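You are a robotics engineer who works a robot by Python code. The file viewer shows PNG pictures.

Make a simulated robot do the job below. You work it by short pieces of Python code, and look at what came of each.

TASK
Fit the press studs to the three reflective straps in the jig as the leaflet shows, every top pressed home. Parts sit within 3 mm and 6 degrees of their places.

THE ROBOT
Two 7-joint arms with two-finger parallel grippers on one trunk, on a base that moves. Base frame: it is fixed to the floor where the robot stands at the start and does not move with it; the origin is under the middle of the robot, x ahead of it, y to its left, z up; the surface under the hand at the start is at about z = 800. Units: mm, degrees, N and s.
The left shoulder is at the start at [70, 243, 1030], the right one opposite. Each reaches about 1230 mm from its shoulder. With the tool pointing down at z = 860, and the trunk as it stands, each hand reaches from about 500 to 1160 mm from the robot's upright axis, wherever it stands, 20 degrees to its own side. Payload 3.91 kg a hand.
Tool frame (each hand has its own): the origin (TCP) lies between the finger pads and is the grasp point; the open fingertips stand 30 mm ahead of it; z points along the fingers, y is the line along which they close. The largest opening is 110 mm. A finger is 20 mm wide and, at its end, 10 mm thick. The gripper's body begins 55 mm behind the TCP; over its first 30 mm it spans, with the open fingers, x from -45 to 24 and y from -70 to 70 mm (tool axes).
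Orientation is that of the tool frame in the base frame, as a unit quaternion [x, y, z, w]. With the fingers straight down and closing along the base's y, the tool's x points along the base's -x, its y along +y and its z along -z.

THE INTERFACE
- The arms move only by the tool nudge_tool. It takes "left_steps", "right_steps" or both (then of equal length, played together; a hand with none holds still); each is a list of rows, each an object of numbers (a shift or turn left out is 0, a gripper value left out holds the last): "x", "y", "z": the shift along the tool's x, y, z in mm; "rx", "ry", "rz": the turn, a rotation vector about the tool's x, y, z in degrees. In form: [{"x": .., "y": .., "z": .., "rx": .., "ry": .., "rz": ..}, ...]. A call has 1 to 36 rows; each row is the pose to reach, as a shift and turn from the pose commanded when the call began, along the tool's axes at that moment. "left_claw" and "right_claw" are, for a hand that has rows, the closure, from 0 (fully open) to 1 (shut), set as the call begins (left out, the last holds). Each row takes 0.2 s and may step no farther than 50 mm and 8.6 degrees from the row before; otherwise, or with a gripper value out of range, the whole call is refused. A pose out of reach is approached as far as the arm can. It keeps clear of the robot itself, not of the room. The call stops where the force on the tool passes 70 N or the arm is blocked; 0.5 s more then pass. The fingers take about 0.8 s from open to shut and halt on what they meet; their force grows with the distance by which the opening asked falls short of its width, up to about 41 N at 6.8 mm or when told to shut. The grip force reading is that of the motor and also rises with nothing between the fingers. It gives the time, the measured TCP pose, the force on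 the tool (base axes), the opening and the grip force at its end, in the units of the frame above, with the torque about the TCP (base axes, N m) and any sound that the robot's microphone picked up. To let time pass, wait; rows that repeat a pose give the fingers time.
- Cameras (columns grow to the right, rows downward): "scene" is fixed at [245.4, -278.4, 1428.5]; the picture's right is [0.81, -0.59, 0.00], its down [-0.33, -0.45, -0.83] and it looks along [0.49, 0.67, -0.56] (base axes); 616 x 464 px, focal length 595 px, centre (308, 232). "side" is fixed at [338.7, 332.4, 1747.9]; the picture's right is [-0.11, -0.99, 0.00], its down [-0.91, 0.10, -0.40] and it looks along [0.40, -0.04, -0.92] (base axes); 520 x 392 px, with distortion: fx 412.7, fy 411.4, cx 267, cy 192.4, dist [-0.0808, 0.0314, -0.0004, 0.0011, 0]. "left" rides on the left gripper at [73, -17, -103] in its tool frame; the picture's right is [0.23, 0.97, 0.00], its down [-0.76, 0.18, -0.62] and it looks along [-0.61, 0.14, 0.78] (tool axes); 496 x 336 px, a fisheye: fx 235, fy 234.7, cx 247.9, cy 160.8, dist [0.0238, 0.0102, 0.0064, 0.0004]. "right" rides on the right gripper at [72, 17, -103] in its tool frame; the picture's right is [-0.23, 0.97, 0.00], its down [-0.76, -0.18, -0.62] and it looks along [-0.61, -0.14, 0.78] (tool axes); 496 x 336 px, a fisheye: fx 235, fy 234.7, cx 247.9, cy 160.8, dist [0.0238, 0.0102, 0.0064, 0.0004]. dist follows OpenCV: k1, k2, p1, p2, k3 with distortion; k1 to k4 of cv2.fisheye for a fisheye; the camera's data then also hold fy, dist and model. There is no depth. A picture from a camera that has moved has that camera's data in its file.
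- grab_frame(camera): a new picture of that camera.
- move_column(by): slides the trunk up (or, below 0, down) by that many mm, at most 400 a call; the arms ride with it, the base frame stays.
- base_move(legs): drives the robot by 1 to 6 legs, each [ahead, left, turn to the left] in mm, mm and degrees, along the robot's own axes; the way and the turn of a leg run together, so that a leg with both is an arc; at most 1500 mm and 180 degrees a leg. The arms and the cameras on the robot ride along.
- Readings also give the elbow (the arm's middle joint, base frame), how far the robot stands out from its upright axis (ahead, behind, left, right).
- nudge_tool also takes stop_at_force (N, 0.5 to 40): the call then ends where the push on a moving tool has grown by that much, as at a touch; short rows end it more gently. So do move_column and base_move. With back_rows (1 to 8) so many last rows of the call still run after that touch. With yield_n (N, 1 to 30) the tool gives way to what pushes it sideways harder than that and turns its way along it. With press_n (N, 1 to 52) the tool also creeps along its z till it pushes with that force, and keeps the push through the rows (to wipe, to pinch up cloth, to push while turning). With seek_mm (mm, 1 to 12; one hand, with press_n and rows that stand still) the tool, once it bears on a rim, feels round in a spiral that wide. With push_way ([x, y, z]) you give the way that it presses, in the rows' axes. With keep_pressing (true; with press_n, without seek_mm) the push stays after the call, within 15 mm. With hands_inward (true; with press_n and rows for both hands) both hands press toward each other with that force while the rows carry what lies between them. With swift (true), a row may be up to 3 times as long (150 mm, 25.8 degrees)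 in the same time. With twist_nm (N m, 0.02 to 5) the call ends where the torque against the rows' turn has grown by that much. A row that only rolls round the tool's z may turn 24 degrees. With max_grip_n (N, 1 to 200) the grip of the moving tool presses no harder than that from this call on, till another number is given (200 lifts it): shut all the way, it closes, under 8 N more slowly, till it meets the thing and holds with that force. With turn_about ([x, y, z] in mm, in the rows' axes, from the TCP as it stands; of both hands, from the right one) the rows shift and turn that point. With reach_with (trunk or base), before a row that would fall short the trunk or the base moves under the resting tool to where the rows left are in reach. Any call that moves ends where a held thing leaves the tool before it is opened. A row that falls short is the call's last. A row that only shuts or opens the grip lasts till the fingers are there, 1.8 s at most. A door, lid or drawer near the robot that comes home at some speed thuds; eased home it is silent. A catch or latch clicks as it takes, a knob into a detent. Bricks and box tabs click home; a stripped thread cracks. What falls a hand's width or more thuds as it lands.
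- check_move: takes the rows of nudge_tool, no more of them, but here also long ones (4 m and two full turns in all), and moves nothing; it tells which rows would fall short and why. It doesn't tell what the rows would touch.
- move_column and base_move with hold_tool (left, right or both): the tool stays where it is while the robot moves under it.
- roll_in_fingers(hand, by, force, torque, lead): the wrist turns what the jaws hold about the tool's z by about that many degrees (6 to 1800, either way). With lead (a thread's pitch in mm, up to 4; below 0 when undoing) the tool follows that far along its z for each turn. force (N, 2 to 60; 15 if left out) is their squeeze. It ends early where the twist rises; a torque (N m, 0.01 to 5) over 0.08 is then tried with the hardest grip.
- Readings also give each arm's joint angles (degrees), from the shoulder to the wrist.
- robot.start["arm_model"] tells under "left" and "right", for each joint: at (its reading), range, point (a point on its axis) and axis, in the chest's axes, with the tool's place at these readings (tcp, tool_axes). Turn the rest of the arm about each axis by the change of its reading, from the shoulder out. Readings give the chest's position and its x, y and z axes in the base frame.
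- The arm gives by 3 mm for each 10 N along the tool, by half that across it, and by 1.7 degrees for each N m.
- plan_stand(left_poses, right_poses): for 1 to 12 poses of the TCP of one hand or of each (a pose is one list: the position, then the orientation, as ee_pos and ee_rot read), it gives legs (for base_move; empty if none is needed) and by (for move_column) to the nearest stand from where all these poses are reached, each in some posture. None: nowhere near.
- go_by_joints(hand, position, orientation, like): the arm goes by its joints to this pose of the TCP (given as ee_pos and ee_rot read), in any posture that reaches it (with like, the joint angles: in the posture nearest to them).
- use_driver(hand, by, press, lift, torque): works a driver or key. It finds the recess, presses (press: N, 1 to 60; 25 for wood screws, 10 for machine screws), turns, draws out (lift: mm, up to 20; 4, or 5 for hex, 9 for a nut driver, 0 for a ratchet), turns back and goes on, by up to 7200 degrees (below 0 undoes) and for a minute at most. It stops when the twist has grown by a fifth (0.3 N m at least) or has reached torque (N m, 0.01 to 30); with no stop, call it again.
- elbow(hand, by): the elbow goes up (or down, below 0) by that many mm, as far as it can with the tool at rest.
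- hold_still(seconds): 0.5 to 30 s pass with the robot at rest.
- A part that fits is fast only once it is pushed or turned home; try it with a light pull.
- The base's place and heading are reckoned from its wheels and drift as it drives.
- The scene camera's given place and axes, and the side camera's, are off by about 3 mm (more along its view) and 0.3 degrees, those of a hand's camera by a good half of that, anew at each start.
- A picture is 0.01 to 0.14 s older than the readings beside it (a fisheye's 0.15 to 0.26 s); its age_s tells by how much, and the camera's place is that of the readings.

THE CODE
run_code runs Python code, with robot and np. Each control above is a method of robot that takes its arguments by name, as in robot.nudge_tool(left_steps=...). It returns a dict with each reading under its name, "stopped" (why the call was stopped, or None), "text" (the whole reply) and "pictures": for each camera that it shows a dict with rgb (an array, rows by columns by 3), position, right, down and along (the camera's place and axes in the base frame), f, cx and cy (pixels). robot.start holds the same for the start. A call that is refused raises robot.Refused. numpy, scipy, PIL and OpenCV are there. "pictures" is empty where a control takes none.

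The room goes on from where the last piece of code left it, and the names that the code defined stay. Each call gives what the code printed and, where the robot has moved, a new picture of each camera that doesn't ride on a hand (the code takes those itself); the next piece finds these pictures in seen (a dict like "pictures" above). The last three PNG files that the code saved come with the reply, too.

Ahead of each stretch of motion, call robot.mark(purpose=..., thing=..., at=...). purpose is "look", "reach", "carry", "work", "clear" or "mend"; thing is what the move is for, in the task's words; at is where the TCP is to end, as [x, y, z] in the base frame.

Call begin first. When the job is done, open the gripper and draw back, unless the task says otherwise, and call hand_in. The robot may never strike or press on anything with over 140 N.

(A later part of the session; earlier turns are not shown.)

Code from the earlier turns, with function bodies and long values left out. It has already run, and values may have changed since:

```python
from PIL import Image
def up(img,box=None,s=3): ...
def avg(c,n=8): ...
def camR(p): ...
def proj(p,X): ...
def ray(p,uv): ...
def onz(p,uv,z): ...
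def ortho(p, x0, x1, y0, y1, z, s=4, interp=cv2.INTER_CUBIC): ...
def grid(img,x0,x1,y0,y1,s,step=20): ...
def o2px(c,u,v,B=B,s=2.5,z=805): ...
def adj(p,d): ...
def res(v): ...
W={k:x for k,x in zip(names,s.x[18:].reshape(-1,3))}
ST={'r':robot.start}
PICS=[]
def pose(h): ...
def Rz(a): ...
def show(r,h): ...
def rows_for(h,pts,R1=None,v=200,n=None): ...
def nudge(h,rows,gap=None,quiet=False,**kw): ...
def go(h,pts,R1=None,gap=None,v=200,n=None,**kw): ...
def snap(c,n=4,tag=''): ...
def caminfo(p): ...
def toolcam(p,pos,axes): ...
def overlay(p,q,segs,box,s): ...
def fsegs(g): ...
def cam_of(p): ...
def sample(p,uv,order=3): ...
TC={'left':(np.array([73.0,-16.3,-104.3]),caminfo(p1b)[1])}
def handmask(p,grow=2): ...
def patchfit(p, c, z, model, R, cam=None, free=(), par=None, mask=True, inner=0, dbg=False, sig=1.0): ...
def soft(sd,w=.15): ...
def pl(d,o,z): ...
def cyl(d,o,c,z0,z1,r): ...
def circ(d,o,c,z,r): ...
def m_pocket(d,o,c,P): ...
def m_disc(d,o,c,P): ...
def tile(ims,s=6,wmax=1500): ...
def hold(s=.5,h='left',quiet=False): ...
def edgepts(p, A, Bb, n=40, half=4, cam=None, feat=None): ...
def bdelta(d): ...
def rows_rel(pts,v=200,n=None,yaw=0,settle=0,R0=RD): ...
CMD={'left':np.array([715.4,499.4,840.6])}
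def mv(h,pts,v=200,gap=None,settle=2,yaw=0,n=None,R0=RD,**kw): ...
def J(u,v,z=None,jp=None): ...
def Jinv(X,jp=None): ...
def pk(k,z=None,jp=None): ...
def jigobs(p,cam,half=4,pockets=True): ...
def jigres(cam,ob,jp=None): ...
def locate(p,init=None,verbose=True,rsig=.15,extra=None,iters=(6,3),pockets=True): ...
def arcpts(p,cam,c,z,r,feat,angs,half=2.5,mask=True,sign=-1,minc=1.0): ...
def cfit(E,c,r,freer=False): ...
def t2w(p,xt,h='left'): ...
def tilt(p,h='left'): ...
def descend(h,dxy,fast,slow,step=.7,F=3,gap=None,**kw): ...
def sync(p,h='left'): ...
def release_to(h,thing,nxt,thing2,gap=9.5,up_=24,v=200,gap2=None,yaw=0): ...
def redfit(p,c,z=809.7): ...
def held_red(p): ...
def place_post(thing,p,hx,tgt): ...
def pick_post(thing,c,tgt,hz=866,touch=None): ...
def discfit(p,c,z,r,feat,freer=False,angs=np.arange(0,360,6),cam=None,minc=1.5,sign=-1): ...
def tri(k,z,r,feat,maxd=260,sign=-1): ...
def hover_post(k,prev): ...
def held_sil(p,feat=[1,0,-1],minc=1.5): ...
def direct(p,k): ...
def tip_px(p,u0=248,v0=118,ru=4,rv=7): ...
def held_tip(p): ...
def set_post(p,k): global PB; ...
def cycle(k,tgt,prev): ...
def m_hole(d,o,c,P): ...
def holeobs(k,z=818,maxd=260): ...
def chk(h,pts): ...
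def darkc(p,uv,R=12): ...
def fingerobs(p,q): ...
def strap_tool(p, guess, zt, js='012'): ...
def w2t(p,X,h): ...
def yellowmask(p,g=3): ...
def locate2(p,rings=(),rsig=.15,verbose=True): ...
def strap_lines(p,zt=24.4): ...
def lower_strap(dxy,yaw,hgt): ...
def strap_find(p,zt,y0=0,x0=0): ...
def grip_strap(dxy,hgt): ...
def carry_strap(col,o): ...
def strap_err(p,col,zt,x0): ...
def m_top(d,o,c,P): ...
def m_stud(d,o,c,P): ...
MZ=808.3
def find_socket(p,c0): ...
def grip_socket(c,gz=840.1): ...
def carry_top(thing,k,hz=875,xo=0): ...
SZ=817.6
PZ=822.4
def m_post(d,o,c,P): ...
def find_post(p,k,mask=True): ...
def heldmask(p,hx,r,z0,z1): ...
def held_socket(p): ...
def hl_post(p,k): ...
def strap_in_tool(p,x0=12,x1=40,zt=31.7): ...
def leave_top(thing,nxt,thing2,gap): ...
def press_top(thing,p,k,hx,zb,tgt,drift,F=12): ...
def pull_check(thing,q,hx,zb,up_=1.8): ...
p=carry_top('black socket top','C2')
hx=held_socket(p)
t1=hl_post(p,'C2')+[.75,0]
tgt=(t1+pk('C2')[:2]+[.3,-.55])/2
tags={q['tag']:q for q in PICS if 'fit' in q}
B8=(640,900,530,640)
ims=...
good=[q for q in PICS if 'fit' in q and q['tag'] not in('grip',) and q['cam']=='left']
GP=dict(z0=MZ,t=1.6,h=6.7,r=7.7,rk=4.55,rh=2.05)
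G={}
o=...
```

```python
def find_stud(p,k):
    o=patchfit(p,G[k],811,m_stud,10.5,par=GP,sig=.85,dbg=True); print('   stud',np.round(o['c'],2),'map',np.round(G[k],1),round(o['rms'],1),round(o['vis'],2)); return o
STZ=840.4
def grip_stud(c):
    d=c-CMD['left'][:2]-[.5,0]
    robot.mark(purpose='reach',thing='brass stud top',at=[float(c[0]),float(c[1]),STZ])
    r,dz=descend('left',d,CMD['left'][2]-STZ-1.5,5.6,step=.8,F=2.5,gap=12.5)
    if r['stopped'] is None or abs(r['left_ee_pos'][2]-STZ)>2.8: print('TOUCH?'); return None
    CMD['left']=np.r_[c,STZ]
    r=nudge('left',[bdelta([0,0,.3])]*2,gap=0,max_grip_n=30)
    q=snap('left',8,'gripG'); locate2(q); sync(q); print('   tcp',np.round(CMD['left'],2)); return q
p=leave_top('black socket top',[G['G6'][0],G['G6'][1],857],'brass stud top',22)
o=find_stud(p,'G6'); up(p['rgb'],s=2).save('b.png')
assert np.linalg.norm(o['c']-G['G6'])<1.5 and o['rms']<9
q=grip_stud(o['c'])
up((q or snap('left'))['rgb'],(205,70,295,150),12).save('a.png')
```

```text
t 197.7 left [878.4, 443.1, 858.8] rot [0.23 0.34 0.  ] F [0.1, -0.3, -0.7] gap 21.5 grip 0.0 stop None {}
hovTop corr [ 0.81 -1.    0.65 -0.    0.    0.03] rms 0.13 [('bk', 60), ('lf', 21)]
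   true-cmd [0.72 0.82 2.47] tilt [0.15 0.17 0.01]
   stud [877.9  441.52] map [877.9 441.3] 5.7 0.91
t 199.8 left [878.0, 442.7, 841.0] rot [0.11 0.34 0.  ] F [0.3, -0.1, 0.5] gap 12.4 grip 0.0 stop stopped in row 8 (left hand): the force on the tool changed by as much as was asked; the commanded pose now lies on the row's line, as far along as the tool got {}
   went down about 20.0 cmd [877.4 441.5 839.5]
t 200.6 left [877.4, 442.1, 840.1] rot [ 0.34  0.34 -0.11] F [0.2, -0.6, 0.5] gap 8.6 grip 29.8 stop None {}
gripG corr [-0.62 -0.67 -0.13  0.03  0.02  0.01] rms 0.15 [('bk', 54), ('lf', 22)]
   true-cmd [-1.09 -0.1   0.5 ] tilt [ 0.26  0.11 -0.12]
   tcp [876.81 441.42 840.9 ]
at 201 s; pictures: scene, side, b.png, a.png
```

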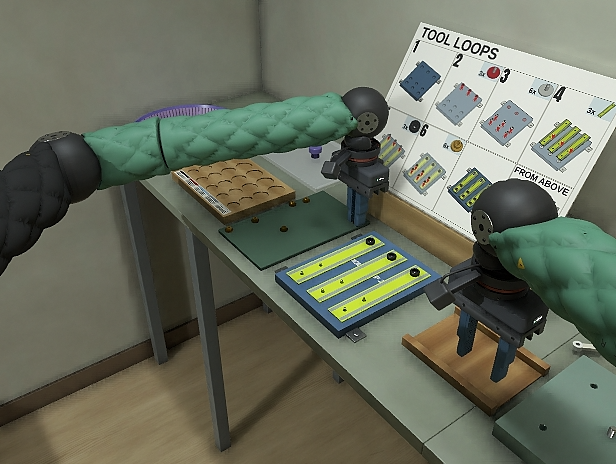

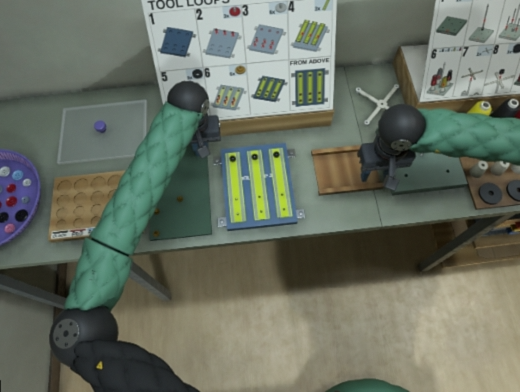

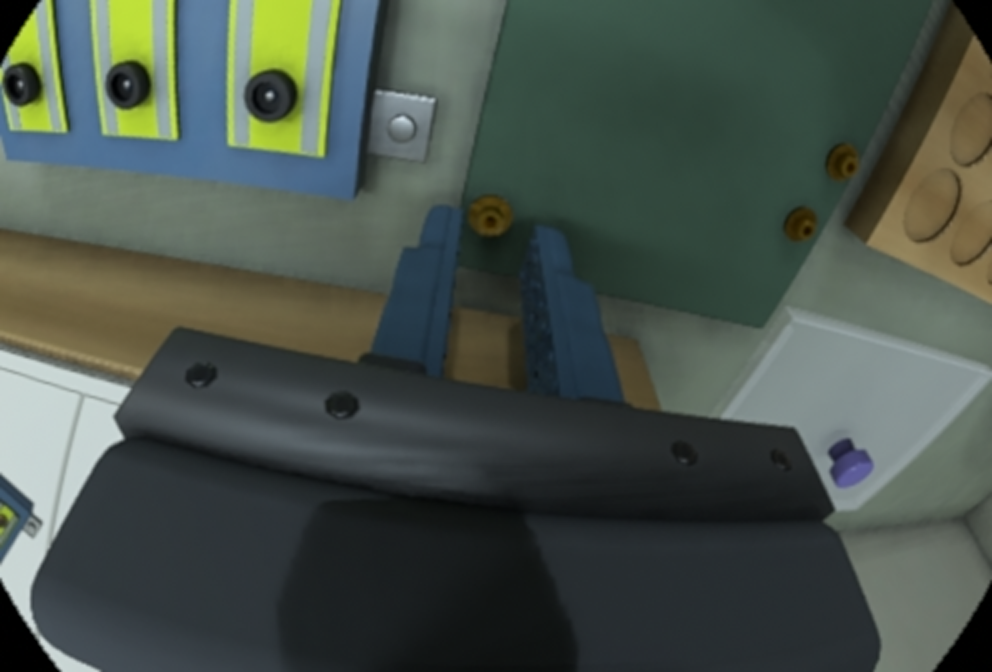

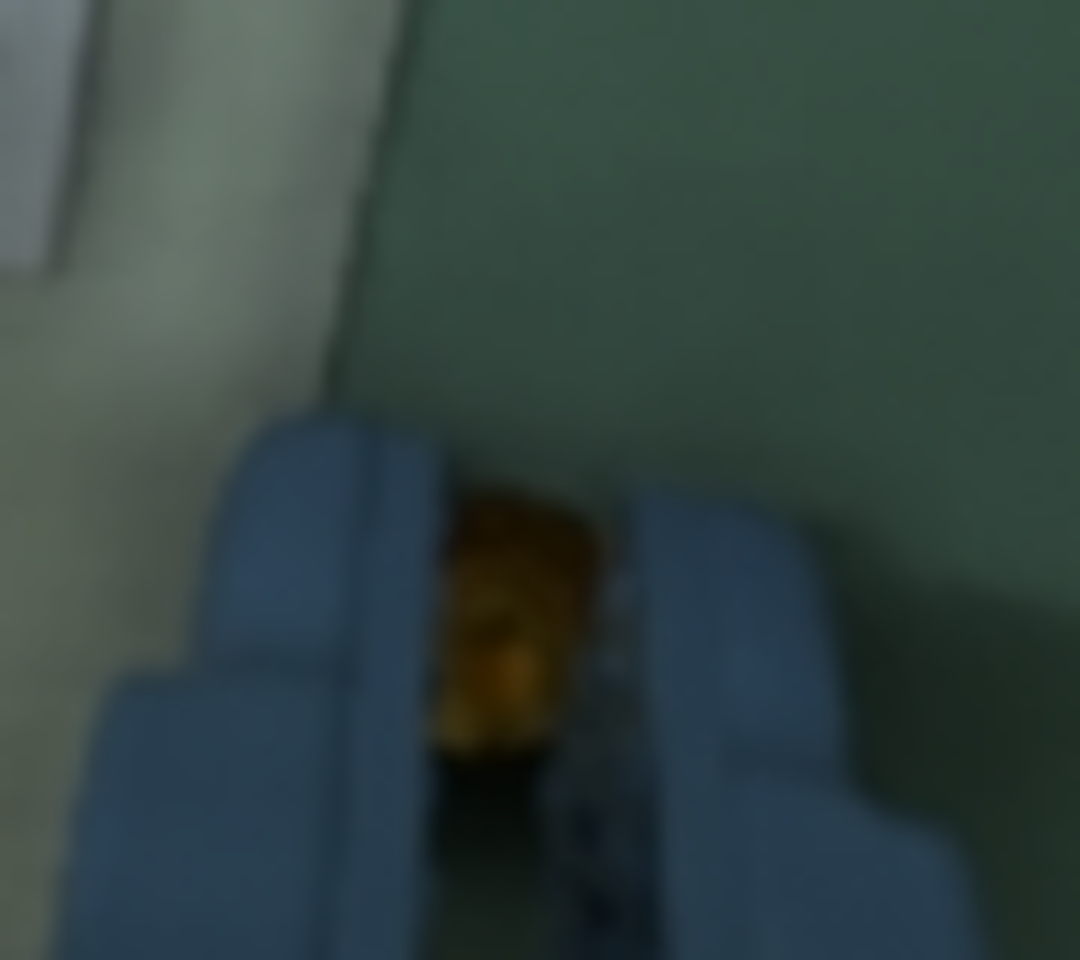

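```python
qg=q
p=carry_top('brass stud top','C1',hz=876)
def held_stud(p,zb=32.4,feat=[0,1,0],sign=1):
    qt=toolcam(p,*TC['left']); c=np.array([0.,0.15])
    for it in range(2):
        E=arcpts(p,qt,c,zb-.3,7.7,feat,np.arange(-28,21,3),mask=False,sign=sign,minc=.5)
        c[0]=np.median(E[:,0]-np.sqrt(np.maximum(7.7**2-(E[:,1]-c[1])**2,0)))
    I=p['rgb'].astype(float); f=lambda I: I[...,0]-I[...,2]
    E2=arcpts(p,qt,c,zb-6.2,4.55,f,np.arange(150,211,5),mask=False,sign=-1,minc=.5); x2=np.median(E2[:,0]+np.sqrt(np.maximum(4.55**2-(E2[:,1]-c[1])**2,0))) if len(E2) else np.nan
    print('   held stud x by flange',round(c[0],2),len(E),'by knob',round(x2,2)); return c
hx=held_stud(p); held_stud(qg,feat=[1,-1,0],sign=-1); print('   by pick',np.round(w2t(qg,np.r_[o['c'],MZ],'left'),2))
t1=hl_post(p,'C1')
POST={}
def survey(p,ks):
    for k in ks:
        uv=proj(p['fit'],pk(k,SZ))[0]
        if not(14<uv[0]<482 and 14<uv[1]<250) or p['_m'][int(uv[1])-8:int(uv[1])+8,int(uv[0])-8:int(uv[0])+8].any(): continue
        o=find_post(p,k); POST.setdefault(k,[]).append((np.linalg.norm(p['fit']['position']-pk(k)),o['c'],o['rms']))
survey(p,['A0','B0','C0','A1','B1'])
up(p['rgb'],s=3).save('a.png'); up(p['rgb'],(205,70,295,150),12).save('b.png')
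```

```text
t 203.8 left [733.1, 252.6, 875.6] rot [ 0.34  0.34 -0.11] F [0.1, 0.0, -0.3] gap 8.6 grip 29.5 stop None {}
topC1 corr [ 0.41 -2.4  -0.83 -0.02 -0.02  0.07] rms 0.18 [('fr', 51), ('lf', 17), ('rt', 28)]
   true-cmd [-0.86 -0.64 -1.18] tilt [ 0.29  0.19 -0.05]
   held stud x by flange -1.22 15 by knob 1.01
   held stud x by flange -0.81 17 by knob -1.13
   by pick [-1.15 -0.05 32.6 ]
   highlight C1 [-1.04 -0.97] 132.0
   post A0 [-0.27  0.19] hole [-0.35 -0.27] tip [-1.12 -0.72] 3.5 1.0
   post B0 [-0.21 -0.35] hole [-0.15 -1.47] tip [ 0.67 -0.57] 6.3 1.0
   post C0 [-0.82 -1.93] hole [-0.3  -0.73] tip [-0.15 -0.31] 7.8 1.0
   post A1 [-0.39  0.  ] hole [-0.22 -0.19] tip [-1.39 -0.97] 3.6 1.0
   post B1 [-0.38 -1.25] hole [-0.17 -1.46] tip [-1.  -1.4] 3.9 1.0
at 204 s; pictures: scene, side, a.png, b.png
```

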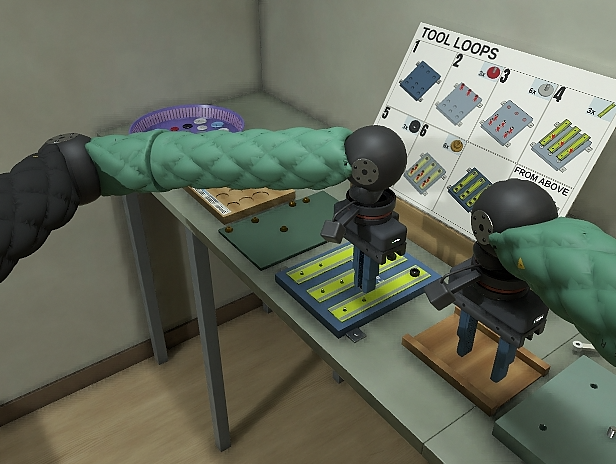

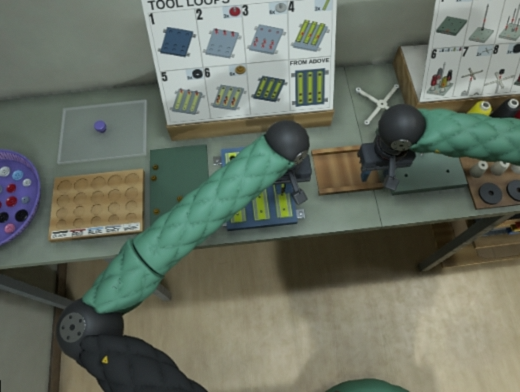

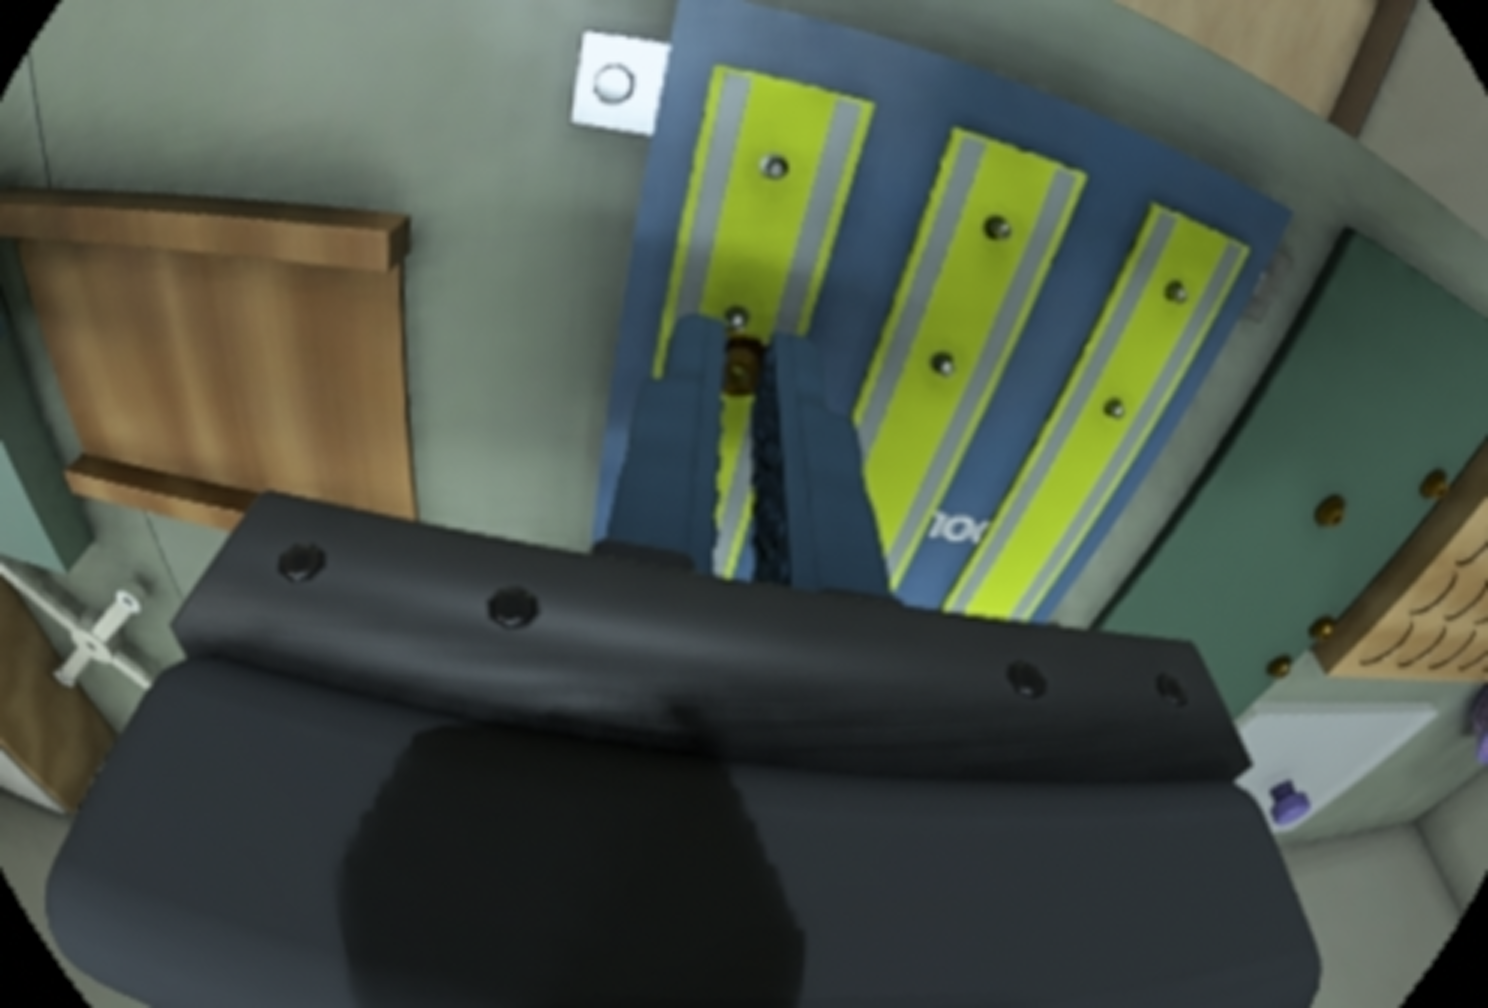

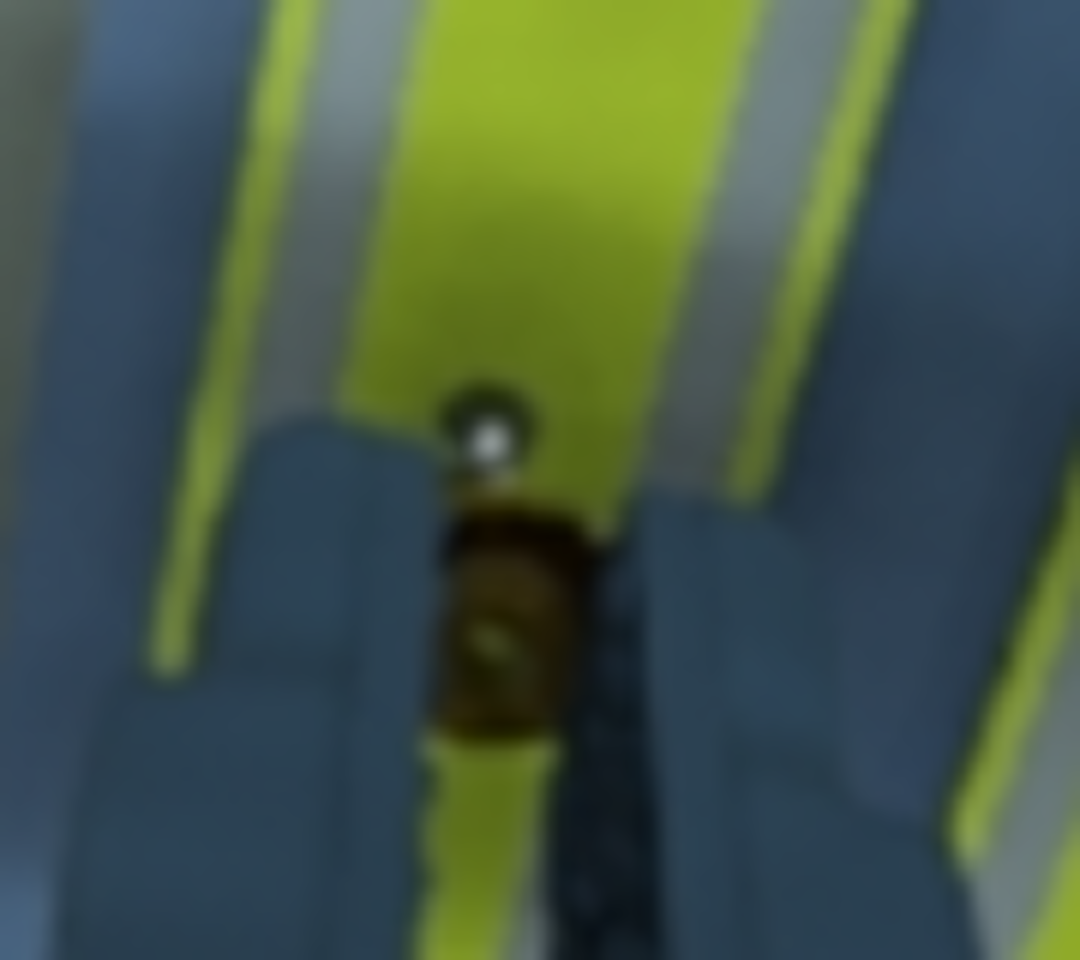

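```python
hx=np.array([-1.1,.15]); tgt=t1+[.7,.05]
q,r,Y=press_top('brass stud top',p,'C1',hx,32.4,tgt,np.array([.7,0]))
ims=[p,q]
if r.get('heard'): ims.append(pull_check('brass stud top',q,hx,32.4,2.2))
Image.fromarray(np.hstack([np.array(up(a['rgb'],(205,70,295,150),5)) for a in ims])).save('a.png')
```

```text
t 208.4 left [732.3, 250.9, 851.6] rot [ 0.34  0.23 -0.11] F [0.8, 0.4, 2.2] gap 8.6 grip 29.3 stop stopped in row 21 (left hand): the force on the tool changed by as much as was asked; the commanded pose now lies on the row's line, as far along as the tool got {'heard': 'snap'}
   went down about 30.2 cmd [731.4 250.2 844.6]
onC1 corr [ 0.75 -0.85 -0.96 -0.01 -0.01  0.06] rms 0.22 [('fr', 51), ('lf', 12), ('rt', 24)]
   true-cmd [1.55 0.09 6.18] tilt [ 0.33  0.11 -0.06]
   asked [-1.18 -0.29] bottom z 818.38 off [0.89 0.11] heard snap
t 209.3 left [732.0, 252.1, 852.3] rot [ 0.34  0.23 -0.23] F [2.0, 0.5, -0.8] gap 8.6 grip 29.2 stop None {}
   hand rose 0.8 strap dropped away by 0.05 heard None
at 209 s; pictures: scene, side, a.png
```

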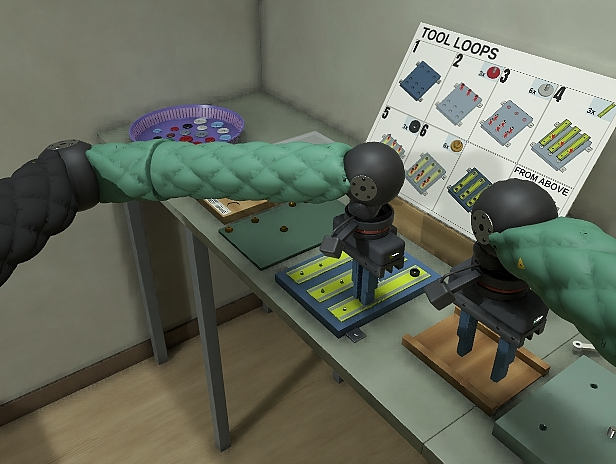

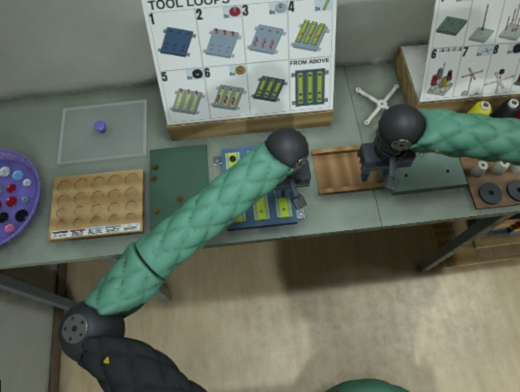

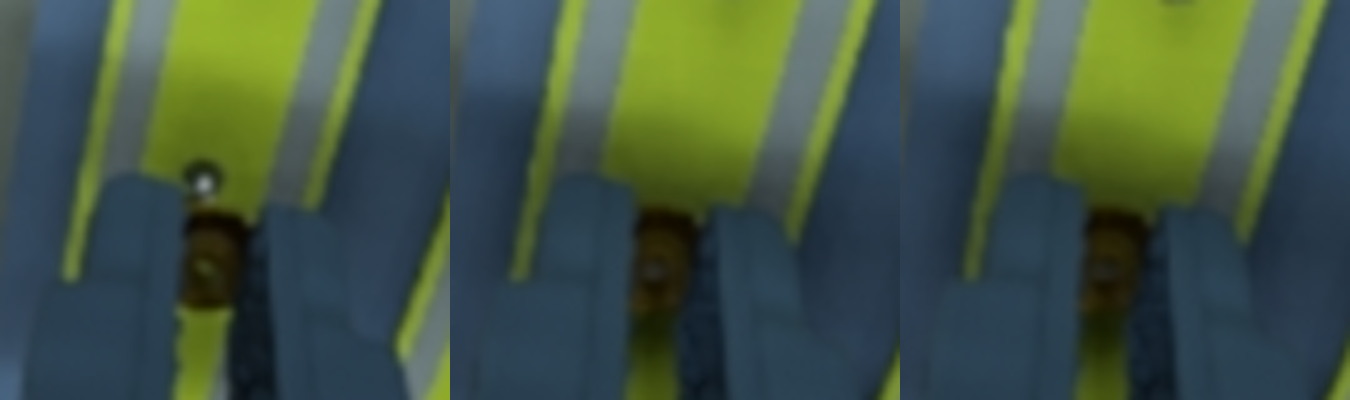

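```python
def stud_cycle(g,k,name):
    p=leave_top('brass stud top',[G[g][0],G[g][1],857],'brass stud top',18)
    o=find_stud(p,g)
    if np.linalg.norm(o['c']-G[g])>1.8 or o['rms']>9: up(p['rgb'],s=3).save(name); print('LOOK'); return False
    qg=grip_stud(o['c'])
    if qg is None or not 7.3<ST['r']['left_finger_gap']<10: up(snap('left')['rgb'],s=3).save(name); print('GRIP'); return False
    bp=w2t(qg,np.r_[o['c'],MZ],'left'); print('   by pick',np.round(bp,2))
    p=carry_top('brass stud top',k,hz=876); h=held_stud(p); t1=hl_post(p,k)+[.85,.05]
    if abs(h[0]-bp[0])>1.1 or np.abs(t1-pk(k)[:2]-[0,-.4]).max()>1.5: up(p['rgb'],(205,70,295,150),12).save(name); print('AIM'); ST['p']=p; return False
    hx=np.array([(2*h[0]+bp[0])/3+.05,.15])
    q,r,Y=press_top('brass stud top',p,k,hx,32.4,t1,np.array([.85,0])); ims=[p,q]; ok=bool(r.get('heard'))
    if ok: ims.append(pull_check('brass stud top',q,hx,32.4,2.2))
    Image.fromarray(np.hstack([np.array(up(a['rgb'],(205,70,295,150),5)) for a in ims])).save(name); ST['p']=p
    return ok and Y[2]<819.4
ok=stud_cycle('G5','B1','a.png'); print(ok)
up(ST['p']['rgb'],s=2).save('b.png')
```

```text
t 213.7 left [848.7, 565.7, 859.4] rot [ 0.23  0.23 -0.23] F [0.1, 0.2, 0.2] gap 17.6 grip 0.1 stop None {}
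hovTop corr [ 0.96  0.48  0.15 -0.    0.01  0.04] rms 0.12 [('bk', 22), ('lf', 27)]
   true-cmd [0.69 0.47 2.45] tilt [ 0.15  0.11 -0.16]
   stud [847.61 564.16] map [847.4 564. ] 5.4 0.83
t 215.9 left [848.1, 565.4, 840.2] rot [ 0.23  0.34 -0.23] F [0.1, 0.3, 0.8] gap 12.7 grip 0.1 stop stopped in row 8 (left hand): the force on the tool changed by as much as was asked; the commanded pose now lies on the row's line, as far along as the tool got {}
   went down about 20.0 cmd [847.1 564.2 839.5]
t 216.6 left [848.0, 565.2, 840.2] rot [ 0.11  0.23 -0.23] F [-0.2, -0.3, 0.0] gap 8.6 grip 27.2 stop None {}
gripG corr [ 0.54  0.41 -0.05 -0.    0.02  0.03] rms 0.12 [('bk', 15), ('lf', 22)]
   true-cmd [0.23 0.14 0.13] tilt [ 0.07  0.18 -0.15]
   tcp [847.84 564.3  840.53]
   by pick [ 0.13 -0.18 32.23]
t 220.1 left [732.7, 307.1, 875.8] rot [ 0.23  0.11 -0.11] F [-0.1, 0.6, 0.2] gap 8.6 grip 27.2 stop None {}
topB1 corr [-0.12  0.69  0.34  0.01 -0.01  0.11] rms 0.15 [('fr', 31), ('lf', 48), ('rt', 47)]
   true-cmd [-1.1  -0.17 -0.4 ] tilt [0.24 0.08 0.09]
   held stud x by flange -0.94 15 by knob -0.38
   highlight B1 [-1.45 -0.84] 125.0
t 224.4 left [731.5, 309.4, 851.8] rot [ 0.23 -0.23 -0.11] F [3.3, 0.9, 2.3] gap 8.6 grip 27.5 stop stopped in row 19 (left hand): the force on the tool changed by as much as was asked; the commanded pose now lies on the row's line, as far along as the tool got {'heard': 'snap'}
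   went down about 29.4 cmd [731.3 306.4 846.2]
onB1 corr [-0.45 -0.96 -0.89 -0.01  0.08  0.15] rms 0.2 [('fr', 31), ('lf', 43), ('rt', 40)]
   true-cmd [0.62 0.48 4.96] tilt [ 0.1  -0.41  0.07]
   asked [-0.84 -0.61] bottom z 818.77 off [0.05 0.4 ] heard snap
t 225.5 left [731.9, 308.9, 851.5] rot [ 0.34 -0.23 -0.11] F [4.4, 0.7, -1.4] gap 8.6 grip 27.4 stop None {}
   hand rose 1.04 strap dropped away by -0.44 heard None
True
at 226 s; pictures: scene, side, a.png, b.png
```

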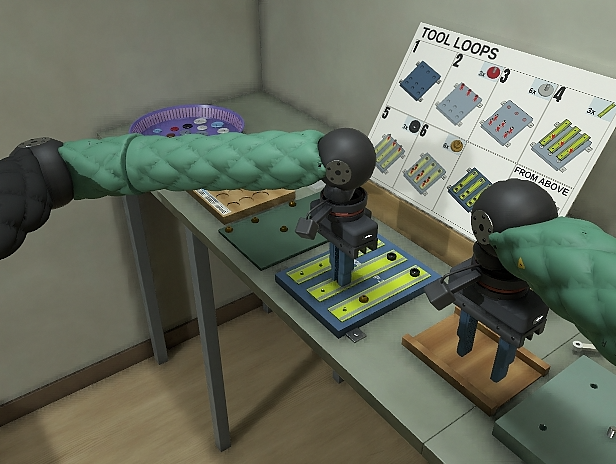

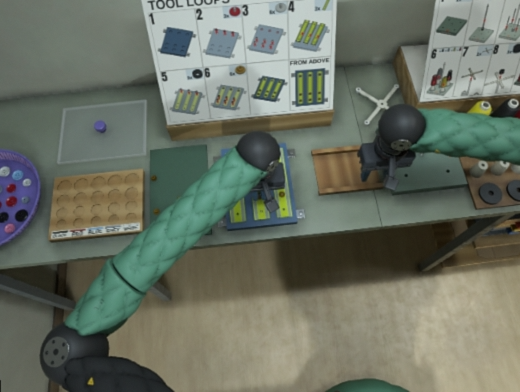

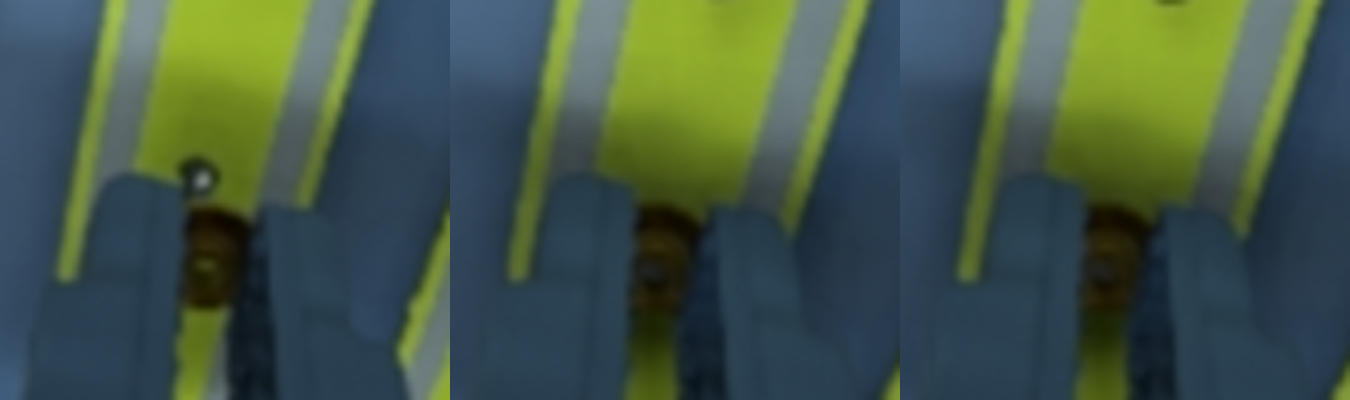

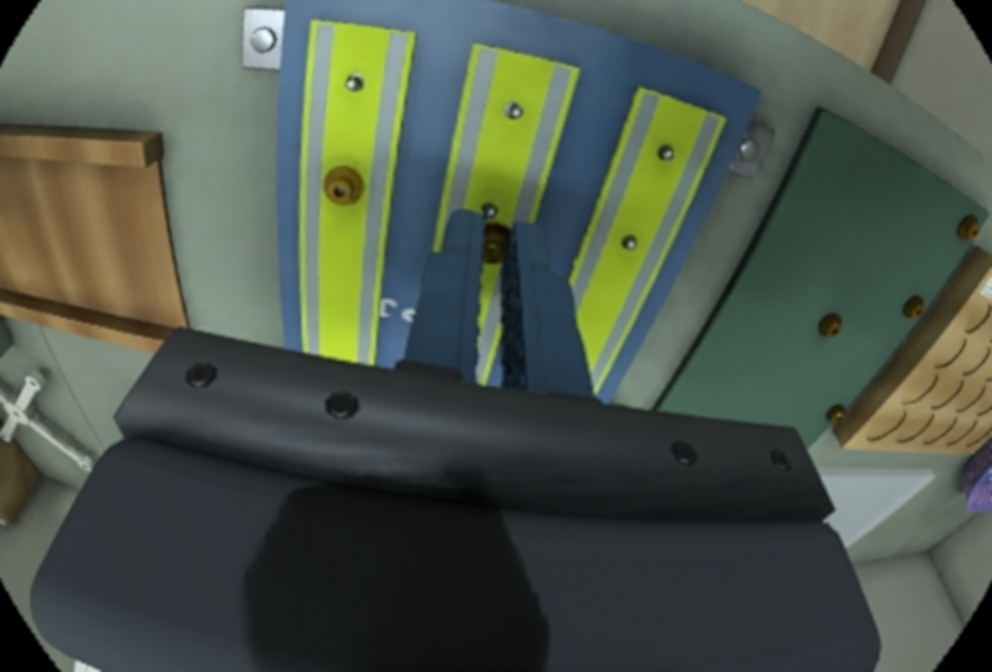

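```python
def stud_cycle(g,k,name,drift=(.5,-.1)):
    p=leave_top('brass stud top',[G[g][0],G[g][1],857],'brass stud top',18)
    o=find_stud(p,g)
    if np.linalg.norm(o['c']-G[g])>1.8 or o['rms']>9: up(p['rgb'],s=3).save(name); print('LOOK'); return False
    qg=grip_stud(o['c'])
    if qg is None or not 7.3<ST['r']['left_finger_gap']<10: up(snap('left')['rgb'],s=3).save(name); print('GRIP'); return False
    bp=w2t(qg,np.r_[o['c'],MZ],'left'); print('   by pick',np.round(bp,2)); hg=held_stud(qg,feat=[1,-1,0],sign=-1)
    p=carry_top('brass stud top',k,hz=876); h=held_stud(p); t1=hl_post(p,k)+[.85,.05]; ST['p']=p
    if abs(h[0]-hg[0])>1.0 or np.abs(t1-pk(k)[:2]-[0,-.4]).max()>1.5: up(p['rgb'],(205,70,295,150),12).save(name); print('AIM'); return False
    hx=np.array([(h[0]+hg[0])/2,.15])
    q,r,Y=press_top('brass stud top',p,k,hx,32.4,t1,np.array(drift)); ims=[p,q]; ok=bool(r.get('heard'))
    if ok: ims.append(pull_check('brass stud top',q,hx,32.4,2.2))
    Image.fromarray(np.hstack([np.array(up(a['rgb'],(205,70,295,150),5)) for a in ims])).save(name)
    return ok and Y[2]<819.4
ok=stud_cycle('G4','A1','a.png'); print(ok)
if ok:
    ok=stud_cycle('G3','C0','b.png'); print(ok)
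up(ST['p']['rgb'],s=2).save('c.png')
```

```text
t 230.1 left [817.1, 570.3, 858.7] rot [ 0.34  0.11 -0.11] F [0.2, 0.8, -0.8] gap 18.5 grip 0.0 stop None {}
hovTop corr [ 0.23  0.29 -0.08 -0.   -0.    0.01] rms 0.11 [('bk', 25), ('lf', 35)]
   true-cmd [0.66 0.15 0.63] tilt [ 0.16  0.02 -0.06]
   stud [816.69 567.55] map [816.7 568.6] 5.3 0.81
t 232.6 left [816.6, 568.1, 839.6] rot [ 0.23  0.23 -0.11] F [-0.3, 0.6, 0.8] gap 12.3 grip 0.1 stop stopped in row 10 (left hand): the force on the tool changed by as much as was asked; the commanded pose now lies on the row's line, as far along as the tool got {}
   went down about 19.7 cmd [816.2 567.5 837.9]
t 233.5 left [815.6, 567.8, 840.8] rot [ 0.11  0.23 -0.11] F [-0.2, 0.2, 1.6] gap 8.8 grip 23.5 stop None {}
gripG corr [ 0.64  0.81 -0.28  0.    0.02  0.03] rms 0.12 [('bk', 19), ('lf', 31)]
   true-cmd [-1.03  0.29  0.22] tilt [ 0.    0.16 -0.02]
   tcp [815.66 567.84 840.62]
   by pick [-1.12 -0.29 32.32]
   held stud x by flange -1.56 17 by knob -1.66
t 236.6 left [732.9, 363.8, 875.2] rot [ 0.11  0.23 -0.11] F [0.5, -0.4, -0.7] gap 8.8 grip 23.4 stop None {}
topA1 corr [ 0.39 -0.45 -0.56 -0.    0.01  0.12] rms 0.2 [('fr', 11), ('lf', 26), ('rt', 48)]
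   true-cmd [-1.22 -1.   -1.  ] tilt [0.07 0.13 0.04]
   held stud x by flange -1.85 17 by knob -2.71
   highlight A1 [-1.53 -0.62] 131.0
t 241.2 left [732.3, 365.2, 851.4] rot [ 0.   -0.23 -0.11] F [1.8, -0.2, 2.5] gap 8.8 grip 23.3 stop stopped in row 20 (left hand): the force on the tool changed by as much as was asked; the commanded pose now lies on the row's line, as far along as the tool got {'heard': 'snap'}
   went down about 29.6 cmd [730.1 362.8 845.4]
onA1 corr [ 0.44 -0.65 -0.84 -0.    0.07  0.19] rms 0.23 [('fr', 11), ('lf', 24), ('rt', 45)]
   true-cmd [1.54 0.81 5.86] tilt [ 0.04 -0.16  0.12]
   asked [-1.59  0.64] bottom z 818.87 off [1.2  0.89] heard snap
t 242.1 left [730.2, 364.5, 852.3] rot [ 0.   -0.23 -0.11] F [3.2, -0.4, 0.2] gap 8.8 grip 23.3 stop None {}
   hand rose 0.24 strap dropped away by -0.36 heard None
True
t 245.0 left [751.9, 504.4, 858.7] rot [ 0.11  0.11 -0.11] F [0.4, -0.3, -0.5] gap 17.8 grip 0.0 stop None {}
hovTop corr [-0.19 -0.49  0.07 -0.    0.05  0.06] rms 0.13 [('bk', 21), ('lf', 42)]
   true-cmd [-0.54  1.12  2.65] tilt [0.16 0.29 0.  ]
   stud [751.02 503.45] map [752.  503.2] 4.3 0.81
t 247.0 left [752.6, 503.2, 840.7] rot [ 0.11  0.23 -0.11] F [0.4, 0.5, 0.2] gap 12.8 grip 0.2 stop stopped in row 7 (left hand): the force on the tool changed by as much as was asked; the commanded pose now lies on the row's line, as far along as the tool got {}
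   went down about 19.3 cmd [750.5 503.4 840.3]
t 247.9 left [750.9, 504.6, 841.1] rot [ 0.57  0.11 -0.11] F [-0.4, 0.2, 0.0] gap 8.0 grip 30.3 stop None {}
gripG corr [-0.41 -0.18 -0.47 -0.01  0.07  0.1 ] rms 0.17 [('bk', 16), ('lf', 37)]
   true-cmd [ 0.45 -0.47  0.09] tilt [ 0.43  0.13 -0.06]
   tcp [751.48 502.98 840.49]
   by pick [ 0.38  0.23 32.19]
   held stud x by flange -1.38 17 by knob -1.37
t 251.2 left [694.4, 252.7, 876.0] rot [ 0.57  0.11 -0.11] F [0.4, 0.6, -0.8] gap 8.0 grip 30.3 stop None {}
topC0 corr [-0.6  -0.82 -0.32 -0.01  0.    0.04] rms 0.17 [('fr', 60), ('lf', 8), ('rt', 17)]
   true-cmd [-0.41 -0.42 -0.02] tilt [ 0.42  0.09 -0.01]
   held stud x by flange -1.64 17 by knob -3.42
   highlight C0 [-0.89 -0.92] 115.0
t 255.4 left [693.5, 251.9, 851.0] rot [ 0.46 -0.23 -0.11] F [1.3, 1.1, 2.3] gap 8.0 grip 30.6 stop stopped in row 18 (left hand): the force on the tool changed by as much as was asked; the commanded pose now lies on the row's line, as far along as the tool got {'heard': 'snap'}
   went down about 29.0 cmd [692.4 250.1 847. ]
onC0 corr [ 0.06 -1.09  0.19 -0.01  0.    0.05] rms 0.18 [('fr', 60), ('lf', 6), ('rt', 13)]
   true-cmd [ 0.56 -0.37  3.88] tilt [ 0.54 -0.19  0.03]
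   asked [-1.59 -0.44] bottom z 818.49 off [ 0.22 -0.2 ] heard snap
t 256.3 left [693.3, 252.3, 851.5] rot [ 0.   -0.11 -0.11] F [3.9, 2.1, -1.1] gap 8.0 grip 30.8 stop None {}
   hand rose 0.8 strap dropped away by -3.79 heard None
True
at 256 s; pictures: scene, side, a.png, b.png, c.png
```

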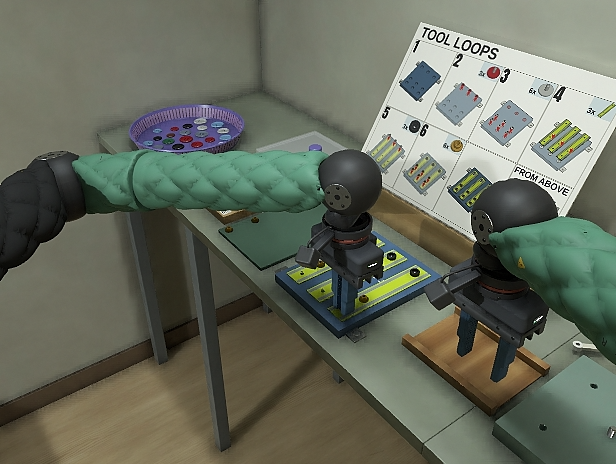

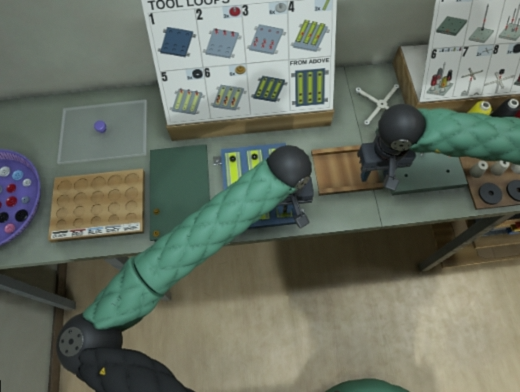

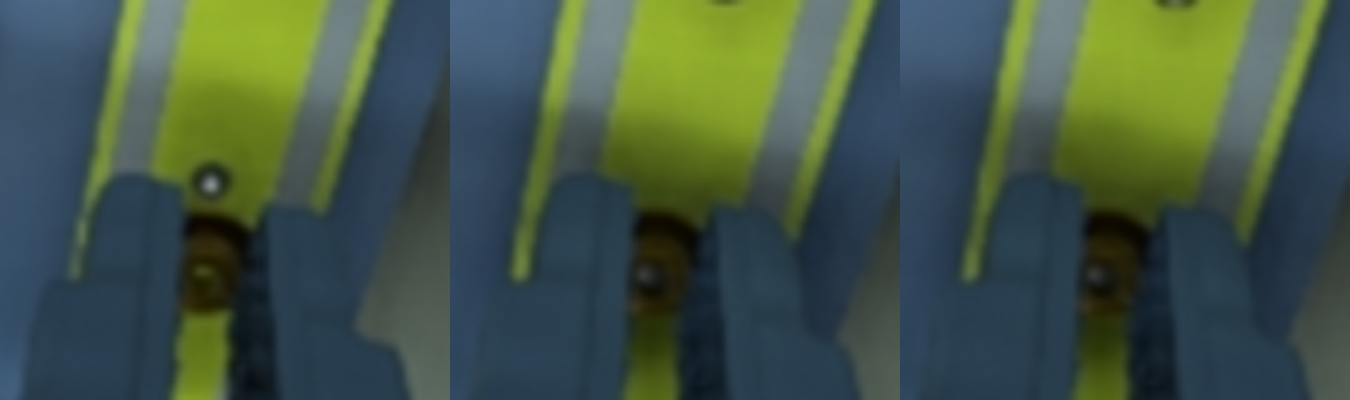

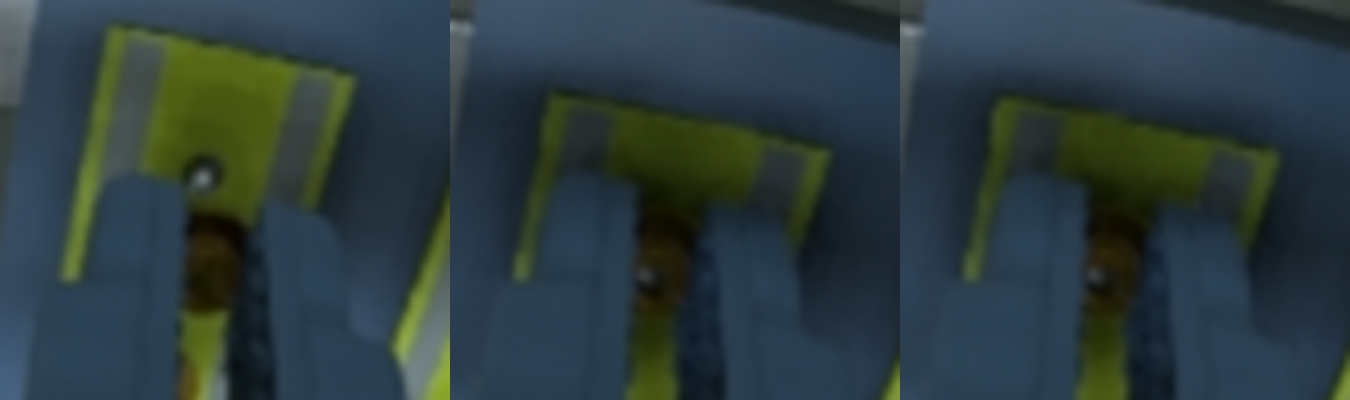

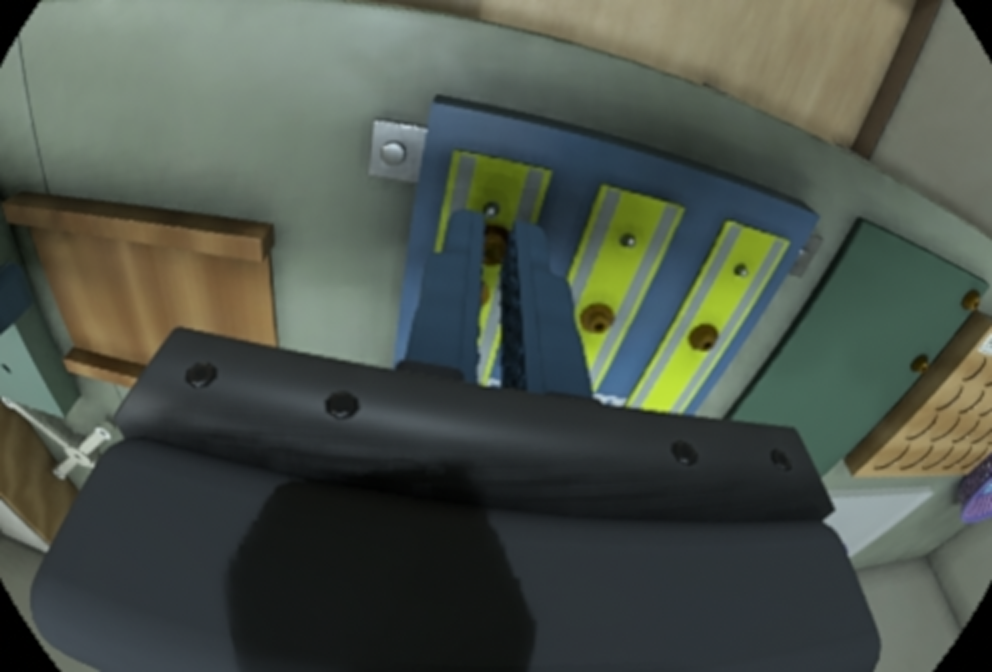

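```python
def pull_check(thing,q,hx,zb,up_=2.8):
    up_=2.8
    robot.mark(purpose='work',thing=thing,at=[float(a) for a in CMD['left']+[0,0,1.2]])
    r=nudge('left',[bdelta([0,0,up_/2])]+[bdelta([0,0,up_])]*3)
    q2=snap('left',8,'pull'); locate2(q2,verbose=False); rise=t2w(q2,[0,0,zb])[2]-t2w(q,[0,0,zb])[2]; CMD['left']=t2w(q2,[0,0,0])
    def endx(p):
        qt=toolcam(p,*TC['left']); e=edgepts(p,[19,-7,zb],[19,7,zb],14,5,qt,feat=[0,1,-1]); return np.median(onz(qt,e,zb)[:,0])
    print('   hand rose',round(rise,2),'strap end shift',round(endx(q2)-endx(q),2),'(if left behind',round(rise*.39,2),') heard',r.get('heard'))
    return q2
ok=stud_cycle('G2','B0','a.png'); print(ok)
if ok:
    ok=stud_cycle('G1','A0','b.png'); print(ok)
up(ST['p']['rgb'],s=2).save('c.png')
```

```text
t 260.8 left [725.4, 563.2, 858.5] rot [ 0.   -0.11 -0.11] F [0.1, -0.3, -0.9] gap 18.2 grip 0.0 stop None {}
hovTop corr [-0.01  0.87 -0.9   0.01  0.01  0.01] rms 0.12 [('bk', 16), ('lf', 54)]
   true-cmd [0.02 0.43 1.96] tilt [ 0.04 -0.12  0.11]
   stud [723.73 561.68] map [724.6 561.7] 4.2 0.85
t 263.0 left [724.6, 562.2, 840.6] rot [-0.11  0.   -0.11] F [-0.1, 0.1, 0.1] gap 12.2 grip 0.1 stop stopped in row 8 (left hand): the force on the tool changed by as much as was asked; the commanded pose now lies on the row's line, as far along as the tool got {}
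   went down about 19.5 cmd [723.2 561.7 839.5]
t 264.0 left [724.4, 562.0, 841.1] rot [ 0.34 -0.11  0.  ] F [0.2, -0.8, -0.9] gap 8.5 grip 28.5 stop None {}
gripG corr [-0.96 -0.76 -0.73  0.    0.17  0.08] rms 0.21 [('bk', 11), ('lf', 49)]
   true-cmd [-0.33  0.33  1.26] tilt [ 0.23 -0.1   0.07]
   tcp [723.4  562.   841.66]
   by pick [-0.27 -0.46 33.36]
   held stud x by flange -1.0 17 by knob -0.34
t 267.3 left [694.6, 307.2, 875.2] rot [ 0.34 -0.11  0.  ] F [-0.3, -1.2, 0.2] gap 8.5 grip 28.1 stop None {}
topB0 corr [-0.75  0.12 -1.31 -0.    0.01  0.13] rms 0.16 [('fr', 60), ('lf', 36), ('rt', 38)]
   true-cmd [ 0.51 -1.25 -1.3 ] tilt [ 0.27 -0.27  0.07]
   held stud x by flange -1.34 17 by knob -2.32
   highlight B0 [-1.37 -1.08] 106.0
t 271.5 left [692.1, 308.8, 851.5] rot [ 0.23 -0.57 -0.11] F [3.6, 1.0, 1.2] gap 8.5 grip 28.3 stop stopped in row 18 (left hand): the force on the tool changed by as much as was asked; the commanded pose now lies on the row's line, as far along as the tool got {'heard': 'snap'}
   went down about 27.7 cmd [691.9 306.1 847. ]
onB0 corr [ 0.51 -0.76 -0.5  -0.01 -0.01  0.15] rms 0.2 [('fr', 60), ('lf', 31), ('rt', 30)]
   true-cmd [-0.19  0.47  4.59] tilt [ 0.36 -0.77  0.08]
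   asked [-2.85  0.31] bottom z 819.2 off [-0.4   0.62] heard snap
t 272.3 left [691.4, 308.2, 855.4] rot [ 0.23  0.   -0.11] F [0.4, 0.4, 0.5] gap 8.5 grip 28.3 stop None {}
   hand rose 2.67 strap end shift 0.1 (if left behind 1.04 ) heard None
True
t 276.1 left [669.1, 566.1, 857.4] rot [ 0.11  0.23 -0.11] F [-0.9, 0.3, 0.3] gap 18.2 grip 0.1 stop None {}
hovTop corr [ 0.2  -0.25 -0.67  0.    0.08  0.05] rms 0.14 [('fr', 15), ('bk', 11), ('lf', 39)]
   true-cmd [0.73 0.56 0.95] tilt [0.14 0.09 0.03]
   stud [666.   561.51] map [667.9 563.6] 5.2 0.8
LOOK
False
at 276 s; pictures: scene, side, a.png, b.png, c.png
```

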